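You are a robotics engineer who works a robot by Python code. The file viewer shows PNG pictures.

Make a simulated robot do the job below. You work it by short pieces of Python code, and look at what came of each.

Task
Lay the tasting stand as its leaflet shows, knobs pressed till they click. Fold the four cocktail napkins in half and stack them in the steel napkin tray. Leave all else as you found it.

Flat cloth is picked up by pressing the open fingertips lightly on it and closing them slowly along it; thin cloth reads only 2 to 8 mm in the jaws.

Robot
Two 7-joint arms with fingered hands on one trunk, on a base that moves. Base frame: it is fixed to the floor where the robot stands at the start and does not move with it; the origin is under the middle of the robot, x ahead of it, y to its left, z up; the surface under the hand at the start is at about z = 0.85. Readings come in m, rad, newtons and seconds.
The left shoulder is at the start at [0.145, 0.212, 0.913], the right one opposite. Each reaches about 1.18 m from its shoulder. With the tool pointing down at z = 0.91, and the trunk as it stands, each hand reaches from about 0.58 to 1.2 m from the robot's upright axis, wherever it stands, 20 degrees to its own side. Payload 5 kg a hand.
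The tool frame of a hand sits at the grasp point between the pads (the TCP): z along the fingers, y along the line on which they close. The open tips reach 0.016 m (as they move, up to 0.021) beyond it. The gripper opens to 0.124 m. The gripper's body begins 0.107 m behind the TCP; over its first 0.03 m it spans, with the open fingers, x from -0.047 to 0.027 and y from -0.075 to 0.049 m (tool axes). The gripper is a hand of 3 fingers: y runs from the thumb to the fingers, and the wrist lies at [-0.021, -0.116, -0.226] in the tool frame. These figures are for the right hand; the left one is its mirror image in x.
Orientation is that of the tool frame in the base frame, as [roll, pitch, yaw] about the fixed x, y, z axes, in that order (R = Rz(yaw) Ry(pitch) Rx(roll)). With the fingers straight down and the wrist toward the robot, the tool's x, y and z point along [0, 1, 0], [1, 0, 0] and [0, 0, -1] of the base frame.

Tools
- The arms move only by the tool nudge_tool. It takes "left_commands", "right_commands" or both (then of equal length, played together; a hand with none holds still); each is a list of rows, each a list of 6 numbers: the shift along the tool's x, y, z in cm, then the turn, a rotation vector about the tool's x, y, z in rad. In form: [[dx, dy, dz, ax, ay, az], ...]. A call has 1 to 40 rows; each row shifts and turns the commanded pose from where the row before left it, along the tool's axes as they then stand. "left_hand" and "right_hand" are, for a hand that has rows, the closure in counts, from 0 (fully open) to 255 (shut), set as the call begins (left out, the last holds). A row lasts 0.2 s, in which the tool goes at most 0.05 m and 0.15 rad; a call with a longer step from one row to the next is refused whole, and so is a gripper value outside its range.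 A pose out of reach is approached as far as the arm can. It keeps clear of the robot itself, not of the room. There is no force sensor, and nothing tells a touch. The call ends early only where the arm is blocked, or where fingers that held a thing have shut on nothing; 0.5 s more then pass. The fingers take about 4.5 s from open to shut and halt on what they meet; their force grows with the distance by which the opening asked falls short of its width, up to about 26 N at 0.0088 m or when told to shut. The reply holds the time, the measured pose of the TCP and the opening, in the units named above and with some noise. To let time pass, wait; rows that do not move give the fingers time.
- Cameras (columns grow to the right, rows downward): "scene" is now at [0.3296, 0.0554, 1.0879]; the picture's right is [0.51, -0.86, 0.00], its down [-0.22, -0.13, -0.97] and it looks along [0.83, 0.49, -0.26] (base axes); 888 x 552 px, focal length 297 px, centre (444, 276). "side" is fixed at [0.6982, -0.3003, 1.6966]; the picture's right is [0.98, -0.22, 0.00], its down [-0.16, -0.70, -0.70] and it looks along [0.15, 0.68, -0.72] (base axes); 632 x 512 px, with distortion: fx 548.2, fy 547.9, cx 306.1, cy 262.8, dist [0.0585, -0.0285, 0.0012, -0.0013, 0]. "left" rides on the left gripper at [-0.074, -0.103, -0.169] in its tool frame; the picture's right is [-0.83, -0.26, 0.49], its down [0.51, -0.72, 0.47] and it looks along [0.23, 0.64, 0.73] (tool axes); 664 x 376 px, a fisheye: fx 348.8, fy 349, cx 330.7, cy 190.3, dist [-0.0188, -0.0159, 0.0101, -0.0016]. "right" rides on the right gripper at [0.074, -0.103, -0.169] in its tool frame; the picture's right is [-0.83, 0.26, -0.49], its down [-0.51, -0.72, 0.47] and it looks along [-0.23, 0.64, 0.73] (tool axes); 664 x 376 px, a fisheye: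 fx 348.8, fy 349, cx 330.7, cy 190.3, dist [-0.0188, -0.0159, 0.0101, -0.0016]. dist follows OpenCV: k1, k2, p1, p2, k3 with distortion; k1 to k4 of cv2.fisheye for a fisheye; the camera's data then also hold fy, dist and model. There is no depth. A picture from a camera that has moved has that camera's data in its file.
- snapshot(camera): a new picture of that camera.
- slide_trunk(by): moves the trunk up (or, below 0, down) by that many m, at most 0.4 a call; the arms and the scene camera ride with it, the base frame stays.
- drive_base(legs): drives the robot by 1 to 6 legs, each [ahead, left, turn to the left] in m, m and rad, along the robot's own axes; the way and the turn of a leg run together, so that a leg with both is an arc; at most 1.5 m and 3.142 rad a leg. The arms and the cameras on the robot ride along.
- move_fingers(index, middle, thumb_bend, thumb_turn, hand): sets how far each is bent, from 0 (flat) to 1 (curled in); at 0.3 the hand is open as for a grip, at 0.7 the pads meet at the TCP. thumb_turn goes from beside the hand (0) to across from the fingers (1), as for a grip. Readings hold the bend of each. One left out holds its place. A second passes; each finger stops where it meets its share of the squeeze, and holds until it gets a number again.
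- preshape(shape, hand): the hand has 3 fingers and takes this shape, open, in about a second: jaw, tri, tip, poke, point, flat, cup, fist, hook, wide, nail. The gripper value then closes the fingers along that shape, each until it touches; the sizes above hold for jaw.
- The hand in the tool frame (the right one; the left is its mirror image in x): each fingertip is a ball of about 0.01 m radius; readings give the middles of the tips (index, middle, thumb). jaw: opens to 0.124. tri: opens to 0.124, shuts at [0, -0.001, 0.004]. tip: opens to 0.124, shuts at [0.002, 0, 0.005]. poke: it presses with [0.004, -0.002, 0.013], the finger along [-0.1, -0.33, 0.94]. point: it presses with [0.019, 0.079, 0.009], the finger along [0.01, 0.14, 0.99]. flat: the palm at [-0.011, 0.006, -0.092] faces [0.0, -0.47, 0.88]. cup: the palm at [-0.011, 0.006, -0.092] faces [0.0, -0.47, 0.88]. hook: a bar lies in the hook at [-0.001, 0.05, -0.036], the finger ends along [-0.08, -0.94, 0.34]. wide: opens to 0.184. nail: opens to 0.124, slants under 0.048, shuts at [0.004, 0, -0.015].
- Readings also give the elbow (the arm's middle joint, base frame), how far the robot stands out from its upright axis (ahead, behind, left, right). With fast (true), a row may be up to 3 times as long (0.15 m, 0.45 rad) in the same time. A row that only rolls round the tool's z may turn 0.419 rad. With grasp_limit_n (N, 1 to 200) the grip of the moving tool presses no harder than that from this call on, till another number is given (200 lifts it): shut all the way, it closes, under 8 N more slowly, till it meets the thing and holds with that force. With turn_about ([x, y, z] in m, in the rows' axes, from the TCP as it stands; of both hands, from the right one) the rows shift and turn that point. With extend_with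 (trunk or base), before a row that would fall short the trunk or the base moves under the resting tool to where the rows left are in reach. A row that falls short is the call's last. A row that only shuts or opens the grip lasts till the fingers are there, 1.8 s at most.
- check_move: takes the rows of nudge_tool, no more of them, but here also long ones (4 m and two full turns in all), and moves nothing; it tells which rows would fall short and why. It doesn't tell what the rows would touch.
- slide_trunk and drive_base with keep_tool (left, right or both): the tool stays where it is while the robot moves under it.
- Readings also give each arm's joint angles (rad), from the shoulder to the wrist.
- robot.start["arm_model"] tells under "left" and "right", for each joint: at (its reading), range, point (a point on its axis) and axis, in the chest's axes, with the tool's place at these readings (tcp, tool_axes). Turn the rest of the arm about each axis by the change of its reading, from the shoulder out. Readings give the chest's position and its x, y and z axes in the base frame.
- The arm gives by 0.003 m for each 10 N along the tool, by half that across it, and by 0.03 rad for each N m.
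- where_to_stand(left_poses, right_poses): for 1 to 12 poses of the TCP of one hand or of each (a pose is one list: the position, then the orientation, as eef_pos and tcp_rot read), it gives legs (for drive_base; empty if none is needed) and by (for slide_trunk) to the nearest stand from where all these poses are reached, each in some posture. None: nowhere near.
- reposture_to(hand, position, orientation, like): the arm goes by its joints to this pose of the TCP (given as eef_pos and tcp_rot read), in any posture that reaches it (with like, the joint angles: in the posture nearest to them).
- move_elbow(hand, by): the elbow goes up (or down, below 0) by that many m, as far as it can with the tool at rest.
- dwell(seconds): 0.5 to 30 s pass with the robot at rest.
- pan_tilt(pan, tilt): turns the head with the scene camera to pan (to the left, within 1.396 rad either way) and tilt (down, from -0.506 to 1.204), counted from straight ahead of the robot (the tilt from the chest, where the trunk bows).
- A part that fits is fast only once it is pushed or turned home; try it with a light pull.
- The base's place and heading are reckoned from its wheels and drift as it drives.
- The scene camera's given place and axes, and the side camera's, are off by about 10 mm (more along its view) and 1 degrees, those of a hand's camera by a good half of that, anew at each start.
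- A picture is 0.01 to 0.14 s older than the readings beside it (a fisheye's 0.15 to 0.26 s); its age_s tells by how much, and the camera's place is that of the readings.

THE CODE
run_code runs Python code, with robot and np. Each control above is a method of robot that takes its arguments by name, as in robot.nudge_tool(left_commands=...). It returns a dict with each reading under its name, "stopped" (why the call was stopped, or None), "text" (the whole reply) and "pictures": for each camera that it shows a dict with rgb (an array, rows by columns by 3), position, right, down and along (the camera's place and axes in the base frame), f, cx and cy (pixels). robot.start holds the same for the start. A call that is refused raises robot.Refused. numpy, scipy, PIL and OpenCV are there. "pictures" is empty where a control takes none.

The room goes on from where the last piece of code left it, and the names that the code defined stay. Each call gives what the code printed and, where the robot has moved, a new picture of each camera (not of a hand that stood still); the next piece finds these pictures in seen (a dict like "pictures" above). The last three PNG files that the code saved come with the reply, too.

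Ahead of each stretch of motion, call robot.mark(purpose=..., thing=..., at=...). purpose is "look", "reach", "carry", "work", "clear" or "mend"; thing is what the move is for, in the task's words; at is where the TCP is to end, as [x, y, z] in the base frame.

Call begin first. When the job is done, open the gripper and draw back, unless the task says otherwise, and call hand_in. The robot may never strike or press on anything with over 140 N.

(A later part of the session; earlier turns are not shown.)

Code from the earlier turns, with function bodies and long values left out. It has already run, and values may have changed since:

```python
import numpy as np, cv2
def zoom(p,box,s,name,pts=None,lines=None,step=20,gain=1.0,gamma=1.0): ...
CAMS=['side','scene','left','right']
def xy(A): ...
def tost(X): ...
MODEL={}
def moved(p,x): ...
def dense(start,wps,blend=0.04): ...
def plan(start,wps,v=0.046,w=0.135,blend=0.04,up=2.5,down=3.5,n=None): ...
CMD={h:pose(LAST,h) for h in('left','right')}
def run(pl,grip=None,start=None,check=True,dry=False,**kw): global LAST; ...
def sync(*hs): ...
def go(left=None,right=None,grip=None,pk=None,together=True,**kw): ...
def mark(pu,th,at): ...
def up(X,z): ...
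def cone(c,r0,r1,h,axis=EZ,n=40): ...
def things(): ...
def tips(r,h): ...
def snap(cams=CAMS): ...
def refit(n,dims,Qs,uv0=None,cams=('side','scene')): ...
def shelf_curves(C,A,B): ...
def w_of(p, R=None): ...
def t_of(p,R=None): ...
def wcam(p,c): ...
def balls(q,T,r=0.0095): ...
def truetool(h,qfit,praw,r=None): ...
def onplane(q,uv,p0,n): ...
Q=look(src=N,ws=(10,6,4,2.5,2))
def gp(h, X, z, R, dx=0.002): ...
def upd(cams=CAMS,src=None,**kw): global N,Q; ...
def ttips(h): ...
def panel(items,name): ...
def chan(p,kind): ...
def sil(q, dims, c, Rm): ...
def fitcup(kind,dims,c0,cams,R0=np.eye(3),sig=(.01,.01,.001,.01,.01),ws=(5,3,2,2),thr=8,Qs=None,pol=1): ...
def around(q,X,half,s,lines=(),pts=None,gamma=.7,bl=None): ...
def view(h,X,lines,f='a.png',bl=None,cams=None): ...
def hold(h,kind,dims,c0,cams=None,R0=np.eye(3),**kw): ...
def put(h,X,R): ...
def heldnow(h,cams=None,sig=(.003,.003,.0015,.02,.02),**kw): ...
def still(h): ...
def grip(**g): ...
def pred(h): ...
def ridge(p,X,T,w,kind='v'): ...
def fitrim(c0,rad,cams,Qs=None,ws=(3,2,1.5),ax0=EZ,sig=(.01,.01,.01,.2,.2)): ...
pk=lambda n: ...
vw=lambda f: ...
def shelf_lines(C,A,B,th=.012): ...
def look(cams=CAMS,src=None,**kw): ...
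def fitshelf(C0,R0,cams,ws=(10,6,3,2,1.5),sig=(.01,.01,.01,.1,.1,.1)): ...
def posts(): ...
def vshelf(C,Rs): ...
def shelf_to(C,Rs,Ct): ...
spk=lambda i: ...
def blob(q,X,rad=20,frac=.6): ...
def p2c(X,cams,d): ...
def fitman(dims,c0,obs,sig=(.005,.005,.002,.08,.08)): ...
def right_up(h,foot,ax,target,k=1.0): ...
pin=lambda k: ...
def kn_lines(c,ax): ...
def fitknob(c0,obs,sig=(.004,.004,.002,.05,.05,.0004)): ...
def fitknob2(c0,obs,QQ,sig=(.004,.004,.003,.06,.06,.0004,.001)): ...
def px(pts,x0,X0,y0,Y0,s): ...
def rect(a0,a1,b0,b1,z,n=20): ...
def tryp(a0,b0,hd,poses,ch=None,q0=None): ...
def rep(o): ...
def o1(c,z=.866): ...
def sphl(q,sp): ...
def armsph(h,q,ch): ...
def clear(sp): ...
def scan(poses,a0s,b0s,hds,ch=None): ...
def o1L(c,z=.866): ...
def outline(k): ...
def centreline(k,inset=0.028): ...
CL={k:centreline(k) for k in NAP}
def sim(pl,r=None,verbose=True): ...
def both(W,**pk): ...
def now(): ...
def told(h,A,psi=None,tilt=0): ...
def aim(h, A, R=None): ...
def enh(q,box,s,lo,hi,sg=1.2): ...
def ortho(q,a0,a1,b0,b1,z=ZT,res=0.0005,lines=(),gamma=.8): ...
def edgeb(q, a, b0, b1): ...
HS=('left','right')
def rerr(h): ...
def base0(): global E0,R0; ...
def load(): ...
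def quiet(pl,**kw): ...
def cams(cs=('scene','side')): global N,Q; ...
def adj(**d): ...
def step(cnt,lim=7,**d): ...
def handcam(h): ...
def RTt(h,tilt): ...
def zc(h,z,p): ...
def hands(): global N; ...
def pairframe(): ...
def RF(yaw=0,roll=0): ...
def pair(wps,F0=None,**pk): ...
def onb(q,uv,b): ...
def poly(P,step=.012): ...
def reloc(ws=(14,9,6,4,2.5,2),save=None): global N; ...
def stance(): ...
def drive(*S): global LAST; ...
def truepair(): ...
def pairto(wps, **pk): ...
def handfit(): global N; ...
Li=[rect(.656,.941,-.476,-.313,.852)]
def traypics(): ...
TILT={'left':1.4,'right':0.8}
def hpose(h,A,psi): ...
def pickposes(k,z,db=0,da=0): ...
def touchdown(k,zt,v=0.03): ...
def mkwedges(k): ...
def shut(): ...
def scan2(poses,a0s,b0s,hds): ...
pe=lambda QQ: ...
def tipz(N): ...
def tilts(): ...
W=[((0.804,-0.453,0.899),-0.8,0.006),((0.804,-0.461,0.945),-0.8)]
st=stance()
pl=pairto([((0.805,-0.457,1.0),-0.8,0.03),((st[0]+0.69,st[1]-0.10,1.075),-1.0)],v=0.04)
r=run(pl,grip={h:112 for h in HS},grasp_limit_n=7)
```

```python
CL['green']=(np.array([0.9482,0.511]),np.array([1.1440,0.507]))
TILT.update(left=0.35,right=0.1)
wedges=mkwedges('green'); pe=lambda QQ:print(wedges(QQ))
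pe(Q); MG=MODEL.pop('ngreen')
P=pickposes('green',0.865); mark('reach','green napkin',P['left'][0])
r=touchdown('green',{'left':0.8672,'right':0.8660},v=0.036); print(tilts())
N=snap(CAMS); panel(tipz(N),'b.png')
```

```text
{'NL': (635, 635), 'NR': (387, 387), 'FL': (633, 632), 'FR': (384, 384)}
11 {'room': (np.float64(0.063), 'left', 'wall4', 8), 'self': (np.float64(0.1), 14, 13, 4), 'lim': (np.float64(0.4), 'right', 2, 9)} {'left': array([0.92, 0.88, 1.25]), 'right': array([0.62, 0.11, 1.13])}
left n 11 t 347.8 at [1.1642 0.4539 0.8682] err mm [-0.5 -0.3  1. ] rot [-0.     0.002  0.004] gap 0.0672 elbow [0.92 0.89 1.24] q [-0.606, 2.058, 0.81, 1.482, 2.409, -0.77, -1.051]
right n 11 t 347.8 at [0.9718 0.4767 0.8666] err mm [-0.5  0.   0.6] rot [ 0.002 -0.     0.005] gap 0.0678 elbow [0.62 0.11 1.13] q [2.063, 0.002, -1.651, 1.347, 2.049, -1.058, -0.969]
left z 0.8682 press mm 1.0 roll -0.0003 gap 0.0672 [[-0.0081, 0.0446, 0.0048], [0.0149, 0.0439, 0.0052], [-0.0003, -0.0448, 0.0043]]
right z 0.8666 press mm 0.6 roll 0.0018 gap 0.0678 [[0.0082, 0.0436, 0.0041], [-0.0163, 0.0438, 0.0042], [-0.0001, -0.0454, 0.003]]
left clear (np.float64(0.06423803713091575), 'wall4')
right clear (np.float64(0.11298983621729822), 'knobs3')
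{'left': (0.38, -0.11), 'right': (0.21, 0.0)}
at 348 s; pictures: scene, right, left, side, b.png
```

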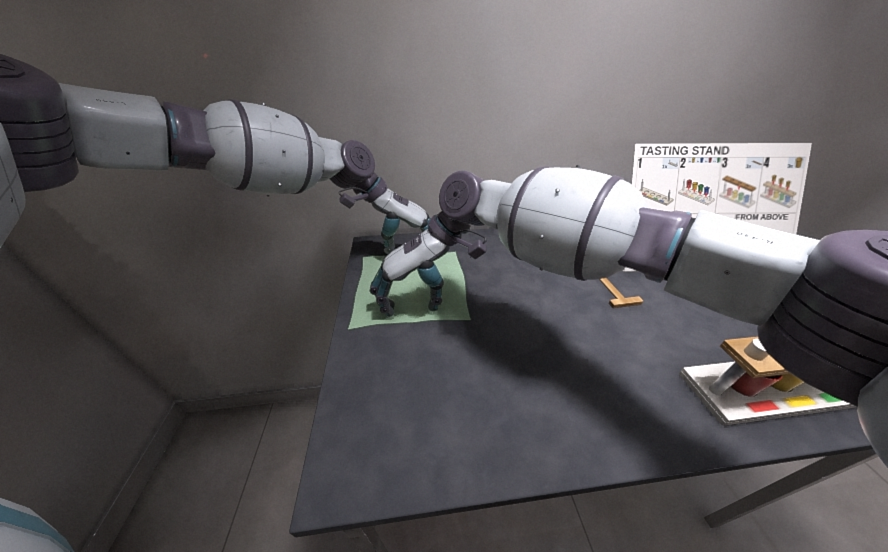

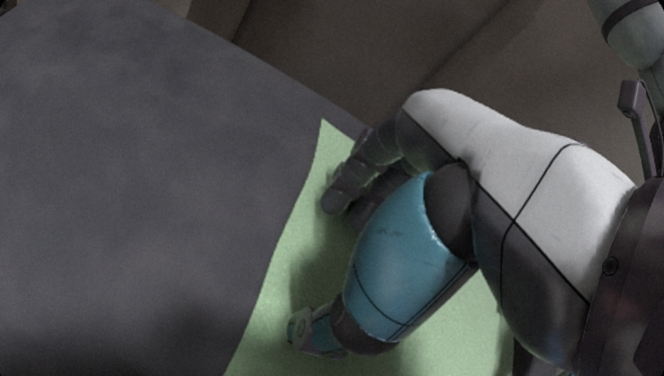

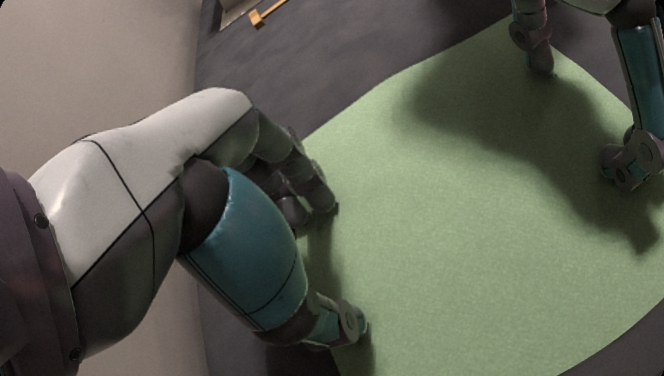

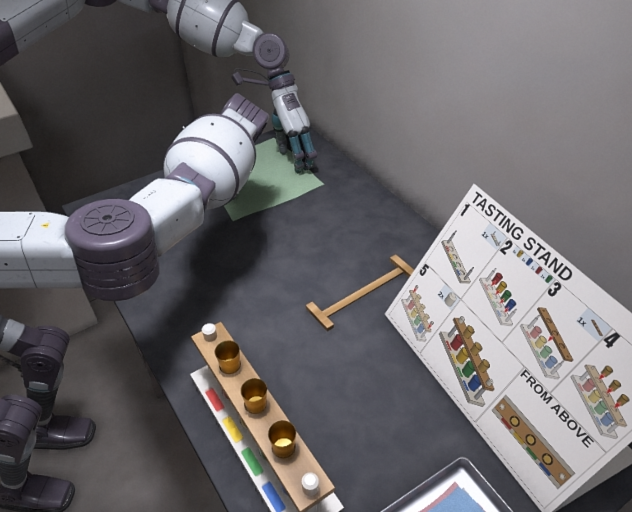

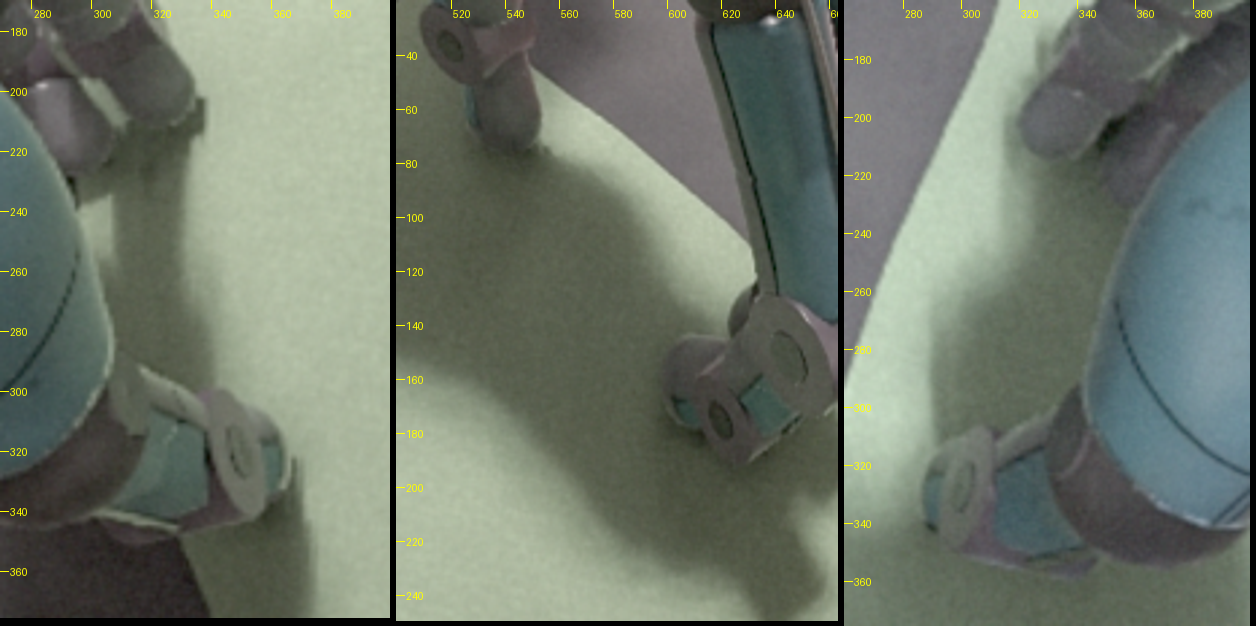

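```python
mark('work','green napkin',CMD['left'][0])
step(145); print(tilts())
N=snap(CAMS); panel(tipz(N),'b.png')
```

```text
t 349.4
left z 0.8680 press mm 0.8 roll 0.0027 gap 0.0478 [[-0.009, 0.0319, 0.0038], [0.0155, 0.0335, 0.0044], [0.0004, -0.0327, 0.0028]]
right z 0.8667 press mm 0.7 roll 0.0019 gap 0.0468 [[0.0077, 0.0316, 0.0043], [-0.0159, 0.0325, 0.0036], [0.0007, -0.032, 0.0037]]
{'NL': (625, 648), 'NR': (401, 400), 'FL': (619, 618), 'FR': (396, 395)}
{'left': (0.21, -0.11), 'right': (0.21, 0.06)}
at 350 s; pictures: scene, right, left, side, b.png
```

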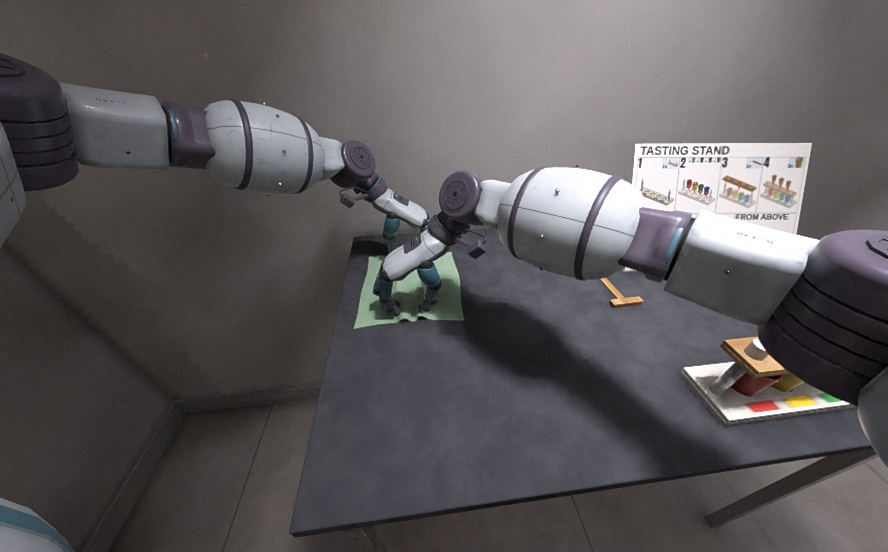

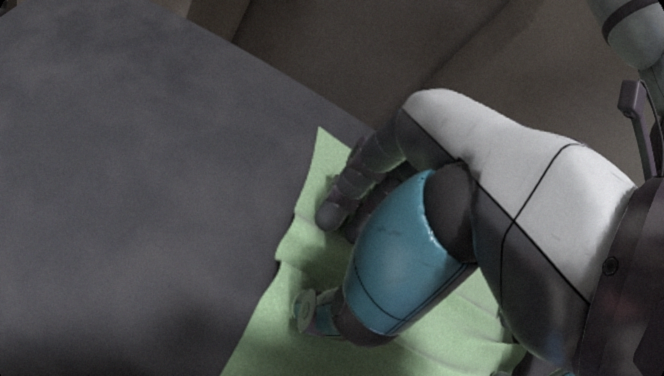

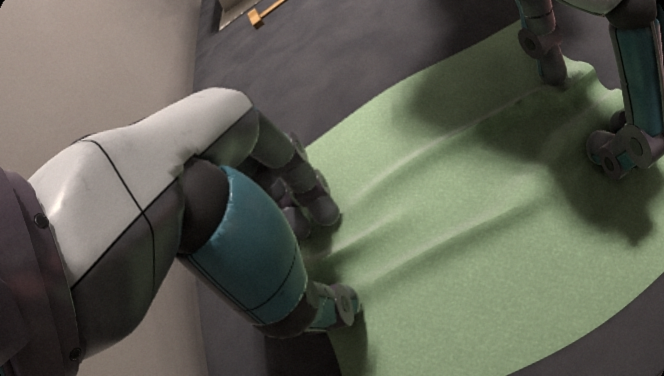

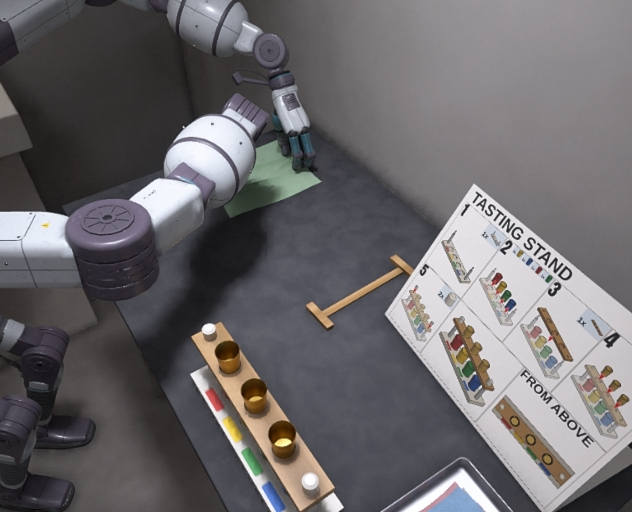

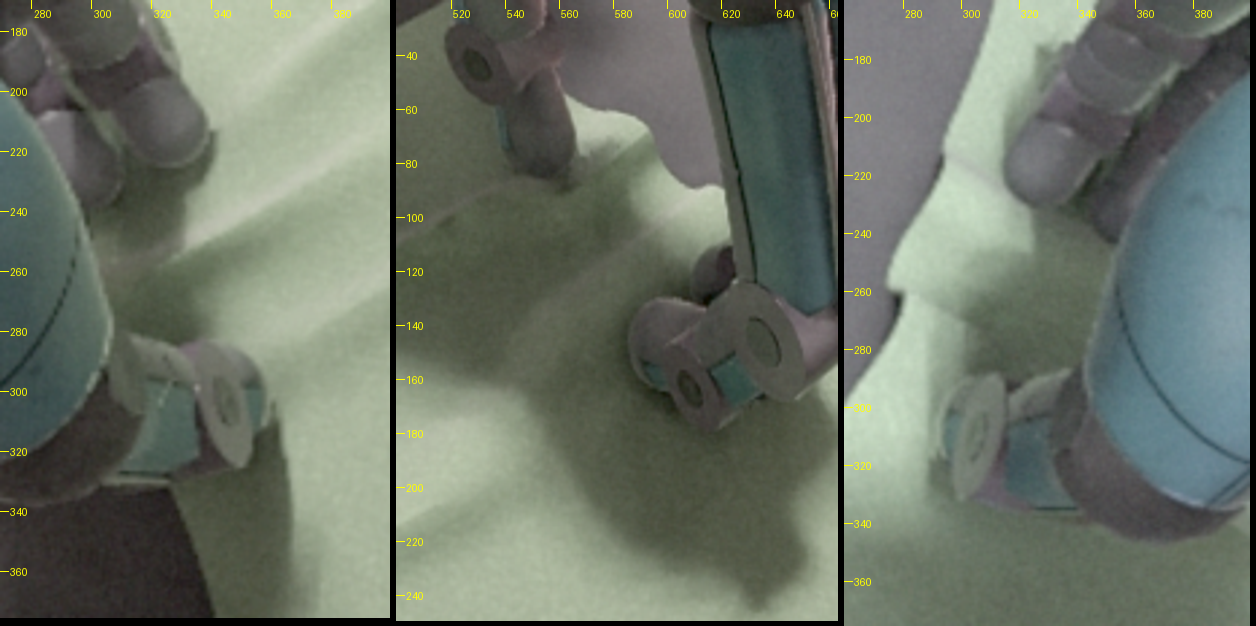

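```python
shut(); print(tilts())
N=snap(CAMS); panel(tipz(N),'b.png')
```

```text
left z 0.8675 press mm 0.3 roll 0.0028 gap 0.016 [[-0.0095, 0.0135, 0.0028], [0.0158, 0.0164, 0.0039], [-0.0005, -0.011, 0.0024]]
right z 0.8658 press mm -0.2 roll -0.0001 gap 0.0138 [[0.0071, 0.0102, 0.0043], [-0.0149, 0.0146, 0.0037], [-0.0001, -0.012, 0.002]]
left z 0.8674 press mm 0.2 roll 0.0028 gap 0.0108 [[-0.0081, 0.0104, 0.0027], [0.0149, 0.0113, 0.0033], [-0.001, -0.0076, 0.001]]
right z 0.8660 press mm 0.0 roll 0.0018 gap 0.0086 [[0.0094, 0.0103, 0.004], [-0.0154, 0.0101, 0.0025], [-0.0005, -0.0092, 0.0006]]
{'NL': (606, 648), 'NR': (423, 421), 'FL': (607, 606), 'FR': (419, 417)}
{'left': (0.21, -0.23), 'right': (0.21, 0.0)}
at 354 s; pictures: scene, right, left, side, b.png
```

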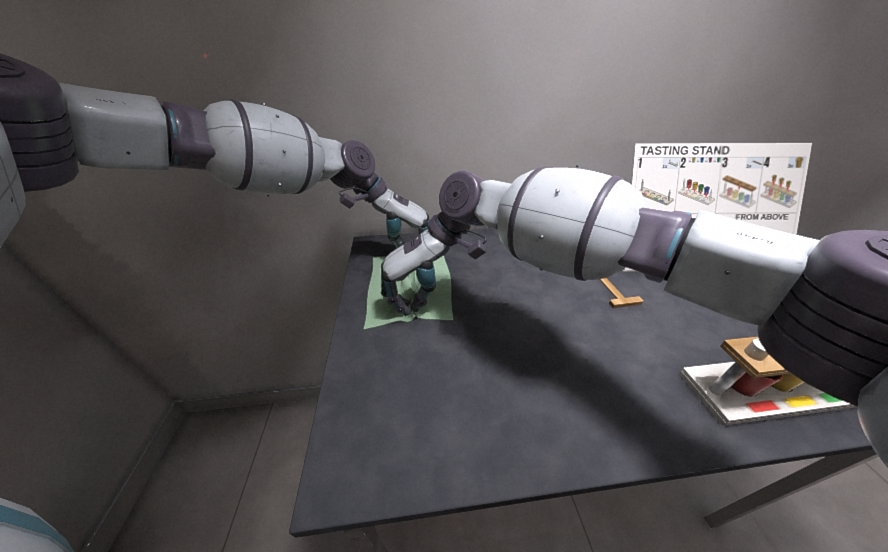

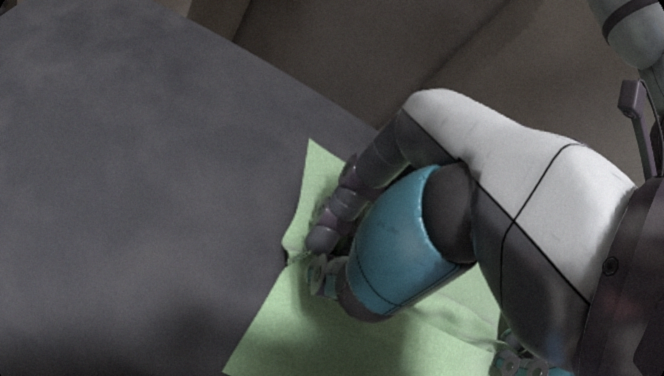

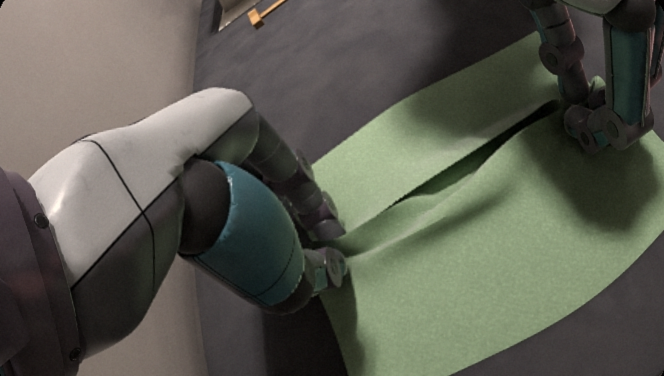

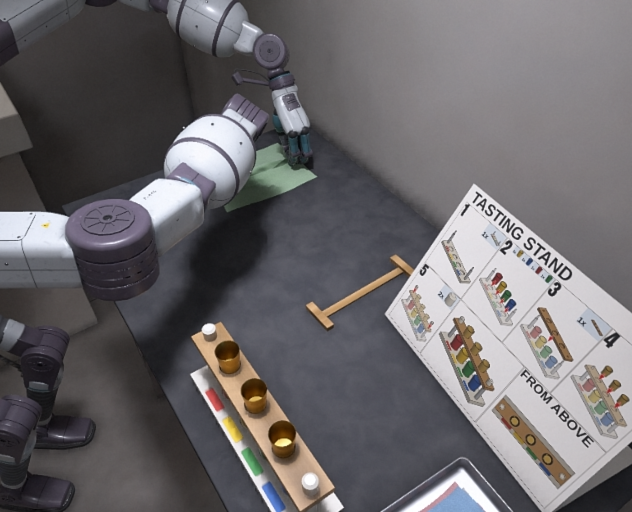

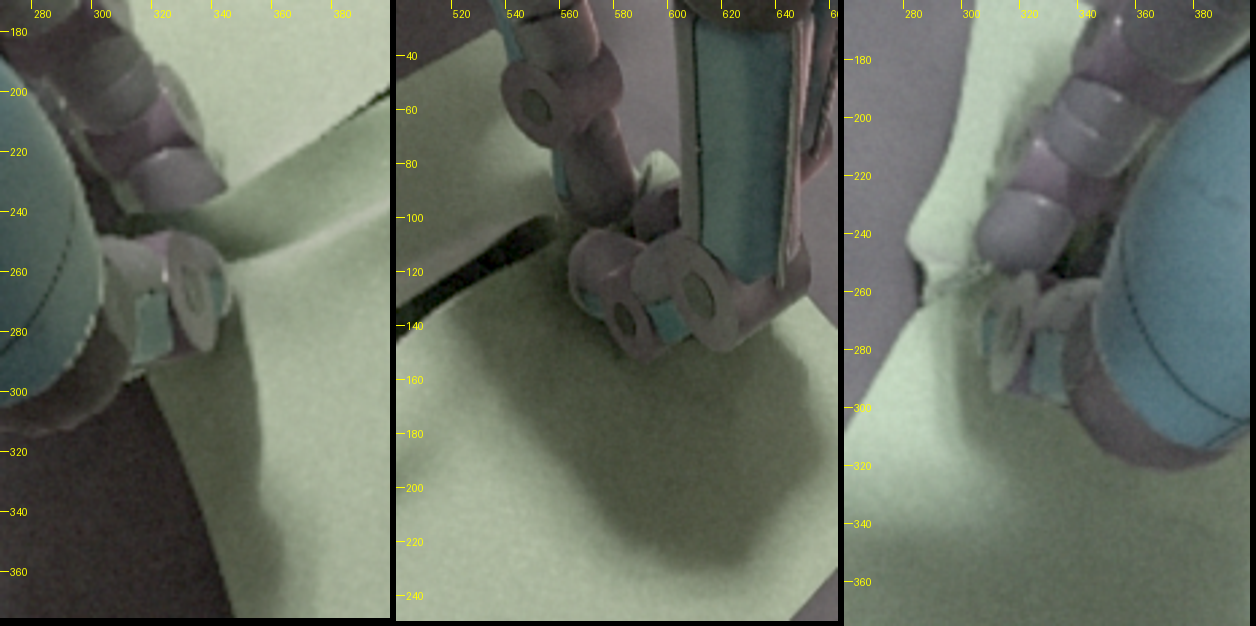

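```python
r=quiet({h:still(h)*3 for h in HS}); load()
if r['stopped']: sync(); base0()
A,y=truepair(); print(A,y)
pl=pairto([((A[0],A[1],A[2]+0.035),y)],v=0.006,up=3,down=2)
mark('carry','green napkin',pl['left'][-1][0])
r=run(pl); load()
N=snap(CAMS); panel(tipz(N),'b.png')
```

```text
left z 0.8675 press mm 0.3 roll 0.0027 gap 0.0068 [[-0.01, 0.0113, 0.0045], [0.015, 0.0096, 0.0032], [-0.001, -0.0076, 0.001]]
right z 0.8660 press mm 0.0 roll 0.0018 gap 0.0086 [[0.0094, 0.0103, 0.004], [-0.0154, 0.0101, 0.0025], [-0.0005, -0.0092, 0.0006]]
[1.0461 0.509  0.8643] -1.1703332138340696
left n 9 t 356.9 at [1.1643 0.4545 0.9022] err mm [-0.4  0.3  0. ] rot [0.003 0.002 0.002] gap 0.0064 elbow [0.92 0.89 1.26] q [-0.55, 2.053, 0.806, 1.492, 2.391, -0.815, -1.011]
right n 9 t 356.9 at [0.9721 0.4764 0.9005] err mm [-0.2 -0.3 -0.5] rot [-0.     0.001  0.005] gap 0.0084 elbow [0.62 0.11 1.15] q [2.098, 0.005, -1.628, 1.358, 2.068, -1.084, -0.948]
left z 0.9022 press mm 0.0 roll 0.0027 gap 0.0064 [[-0.01, 0.0113, 0.0045], [0.0143, 0.0076, 0.0029], [-0.001, -0.0076, 0.001]]
right z 0.9005 press mm -0.5 roll -0.0001 gap 0.0084 [[0.0094, 0.0103, 0.004], [-0.0147, 0.0098, 0.0028], [-0.0005, -0.0092, 0.0006]]
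at 357 s; pictures: scene, right, left, side, b.png
```

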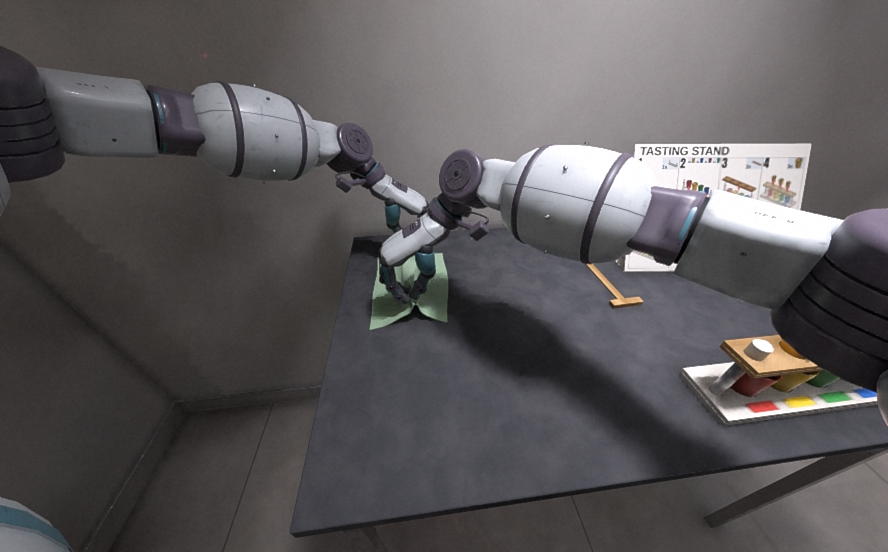

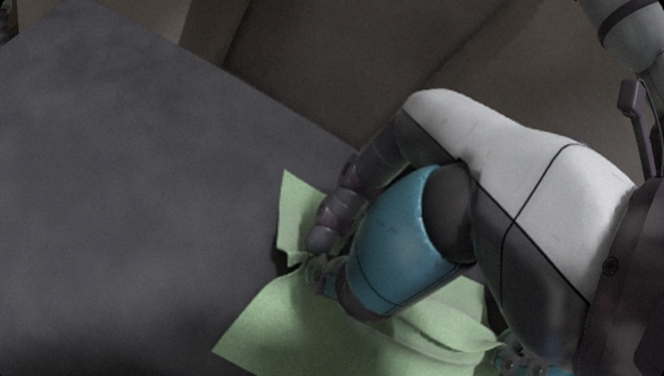

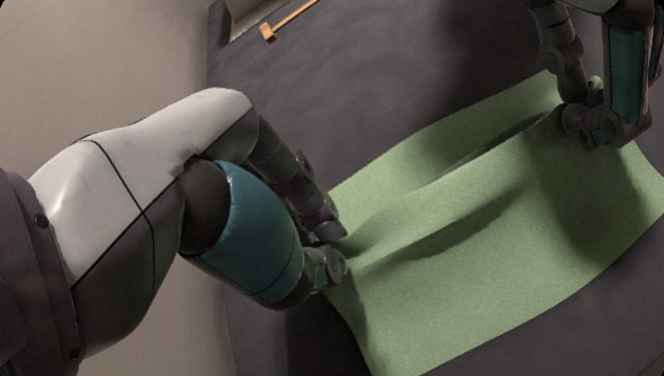

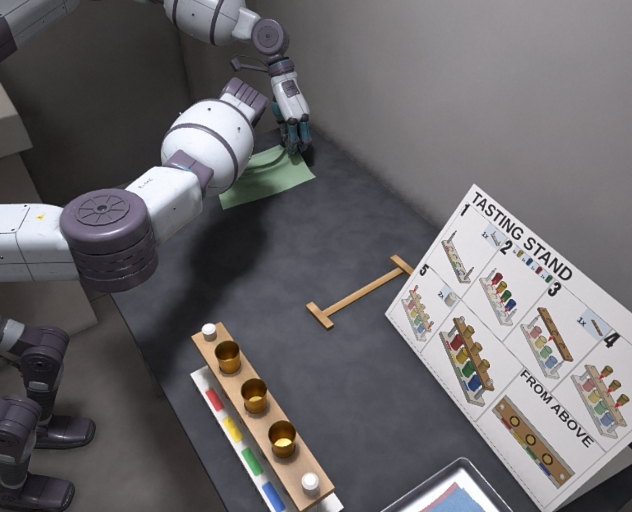

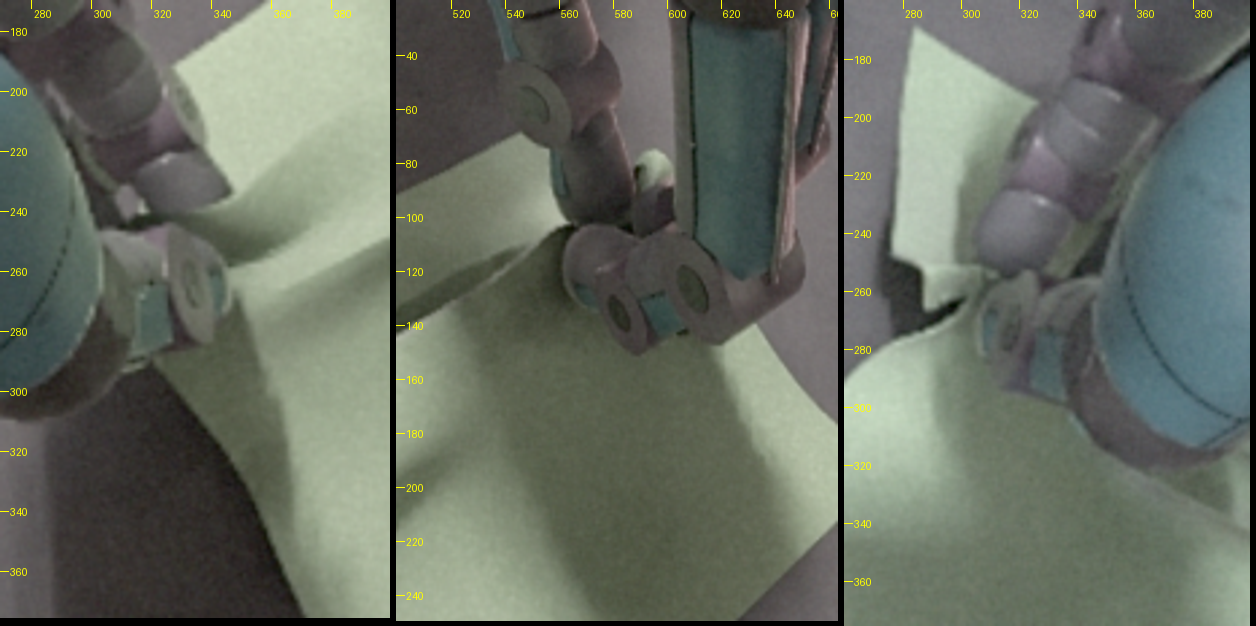

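```python
A,y=truepair(); st=stance()
pl=pairto([((A[0]-0.004,A[1],1.0),y,0.05),((st[0]+0.675,st[1]-0.01,1.163),-0.8)],v=0.02,up=3,down=4); sim(pl)
mark('carry','green napkin',pl['left'][-1][0])
r=run(pl); load(); now()
handfit()
panel([around(Q['side'],xy(np.array([.93,.58,1.11])),90,4),around(Q['scene'],xy(np.array([.88,.58,1.11])),90,4)],'a.png')
panel([zoom(N['left'],(280,60,664,376),2.5,'/tmp/t.bmp',gamma=.6),zoom(N['right'],(200,200,560,376),2.8,'/tmp/t.bmp',gamma=.6)],'b.png')
```

```text
19 {'room': (np.float64(0.064), 'left', 'wall4', 0), 'self': (np.float64(0.1), 14, 13, 0), 'lim': (np.float64(0.41), 'right', 2, 1)} {'left': array([0.84, 1.  , 1.29]), 'right': array([0.59, 0.1 , 1.32])}
left n 19 t 361.5 at [1.0532 0.5306 1.1662] err mm [-0.9 -0.3  0.3] rot [ 0.005 -0.    -0.004] gap 0.004 elbow [0.84 1.   1.29] q [0.035, 1.85, 0.798, 1.761, 2.229, -1.234, -0.621]
right n 19 t 361.5 at [0.861  0.552  1.1644] err mm [-0.6 -0.2 -0.2] rot [-0.     0.001 -0.002] gap 0.0084 elbow [0.59 0.1  1.32] q [2.426, 0.052, -1.424, 1.616, 2.231, -1.162, -0.595]
left z 1.1662 press mm 0.3 roll 0.0045 gap 0.004 [[-0.009, 0.0113, 0.0042], [0.0143, 0.0076, 0.0029], [-0.0001, -0.0066, 0.0018]]
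right z 1.1644 press mm -0.2 roll -0.0001 gap 0.0084 [[0.0094, 0.0103, 0.004], [-0.0147, 0.0098, 0.0028], [-0.0005, -0.0092, 0.0006]]
left clear (np.float64(0.1795749543235799), 'wall4')
right clear (np.float64(0.27851722206956553), 'brass3')
numpy/_core/fromnumeric.py:3860: RuntimeWarning: Mean of empty slice.
  return _methods._mean(a, axis=axis, dtype=dtype,
numpy/_core/_methods.py:144: RuntimeWarning: invalid value encountered in scalar divide
  ret = ret.dtype.type(ret / rcount)
left true [1.0283 0.5795 1.1667] n 185 res mm [4.7 6.7 0.5]
right true [0.8305 0.5822 1.1644] n 0 res mm [0. 0. 0.]
at 362 s; pictures: scene, right, left, side, a.png, b.png
```

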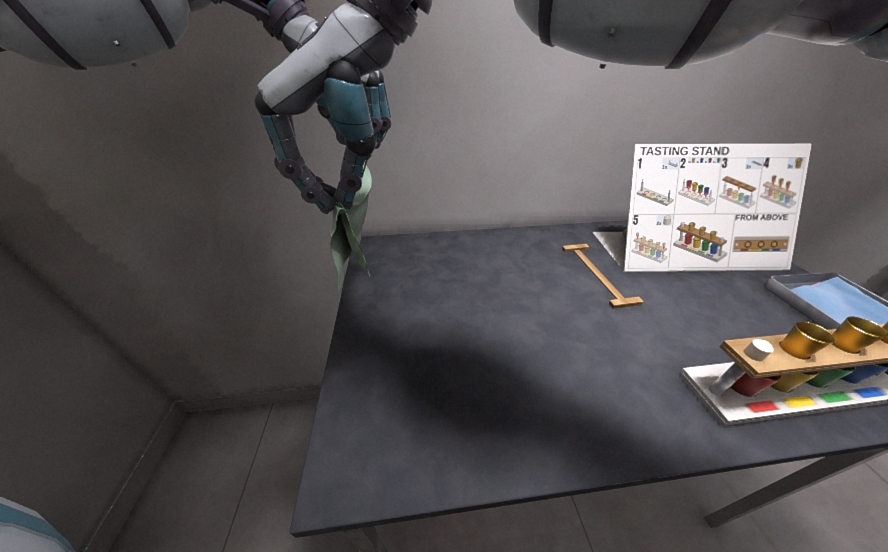

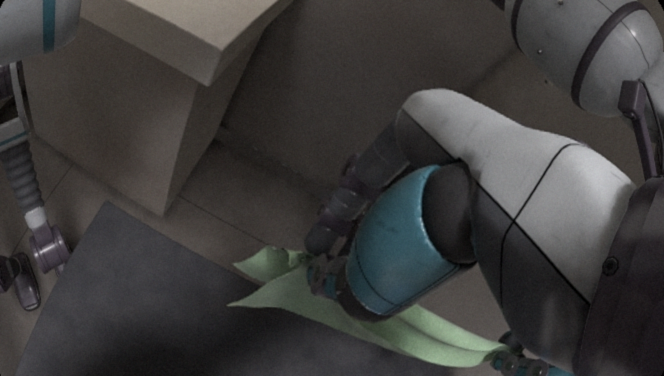

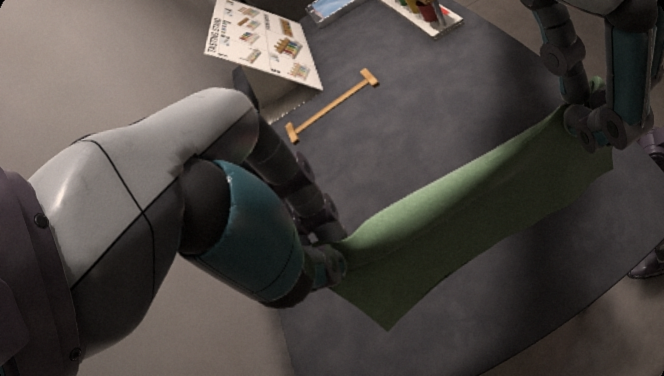

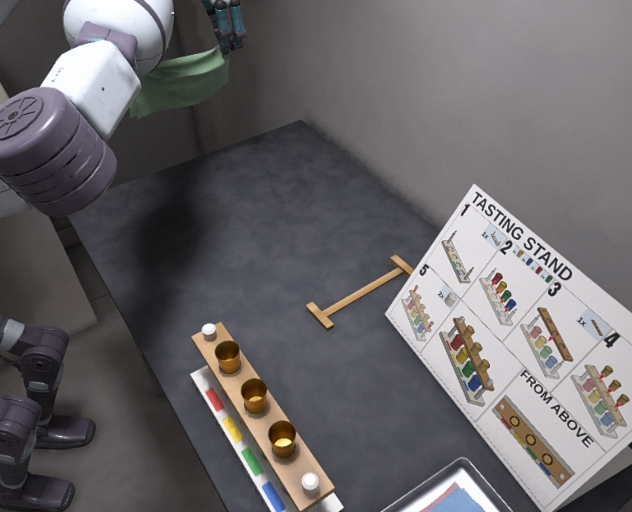

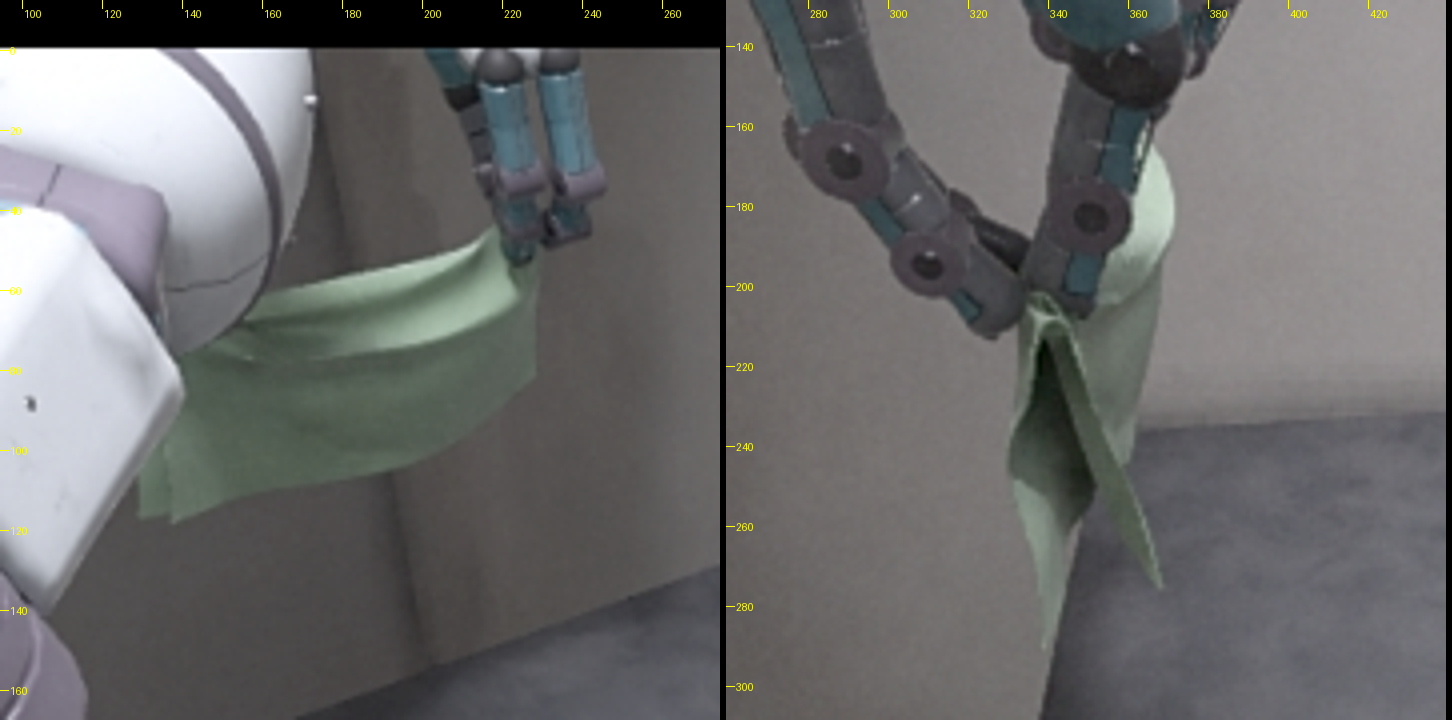

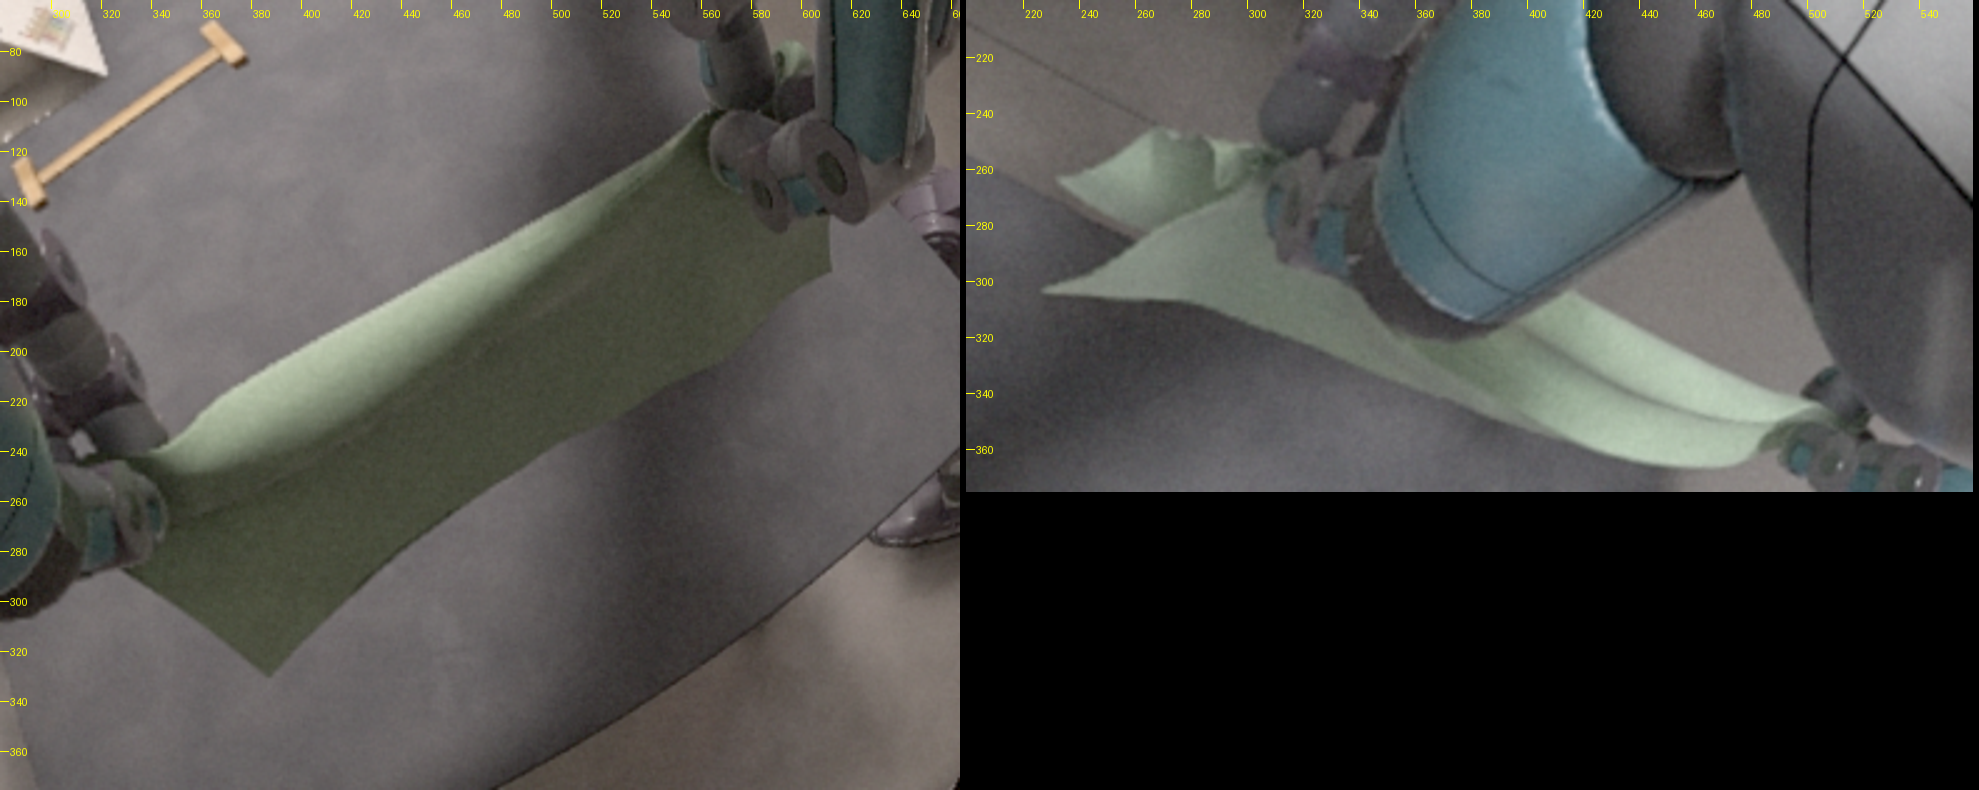

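```python
mark('carry','green napkin',t_of(xy(np.array([0.9,-0.325,1.163]))))
drive((0.135,-0.305,stance()[2]+0.5)); reloc(); print(truepair()); base0(); load()
handfit()
panel([zoom(N['scene'],(300,150,410,310),5,'/tmp/t.bmp',gamma=.7),zoom(N['left'],(300,80,664,376),2.7,'/tmp/t.bmp',gamma=.6)],'a.png')
zoom(N['right'],(200,200,560,376),4,'b.png',gamma=.6)
```

```text
legs [[ 0.403 -0.806  0.009]] t 370.0 stopped None gaps [0.004, 0.0084]
fit n 384 inl 381 med 0.19 x [ 0.0017  0.001   0.0012 -0.0004 -0.0001  0.0095]
tilt [-0.0004 -0.0001] dz 0.0012 DR yaw 0.0718 base [  0.126  -0.31  -33.966]
(array([ 0.8022, -0.3186,  1.163 ]), np.float64(-0.6796124690864633))
left z 1.1659 press mm 0.0 roll 0.0 gap 0.004 [[-0.009, 0.0113, 0.0042], [0.0143, 0.0076, 0.0029], [-0.0001, -0.0066, 0.0018]]
right z 1.1646 press mm 0.0 roll 0.0 gap 0.0084 [[0.0094, 0.0103, 0.004], [-0.0147, 0.0098, 0.0028], [-0.0005, -0.0092, 0.0006]]
left true [ 0.9034 -0.3185  1.1634] n 100 res mm [ 7.8  4.7 -2.5]
right true [ 0.706  -0.3176  1.1625] n 269 res mm [ 3.5 -3.2 -2.1]
at 371 s; pictures: scene, right, left, side, a.png, b.png
```

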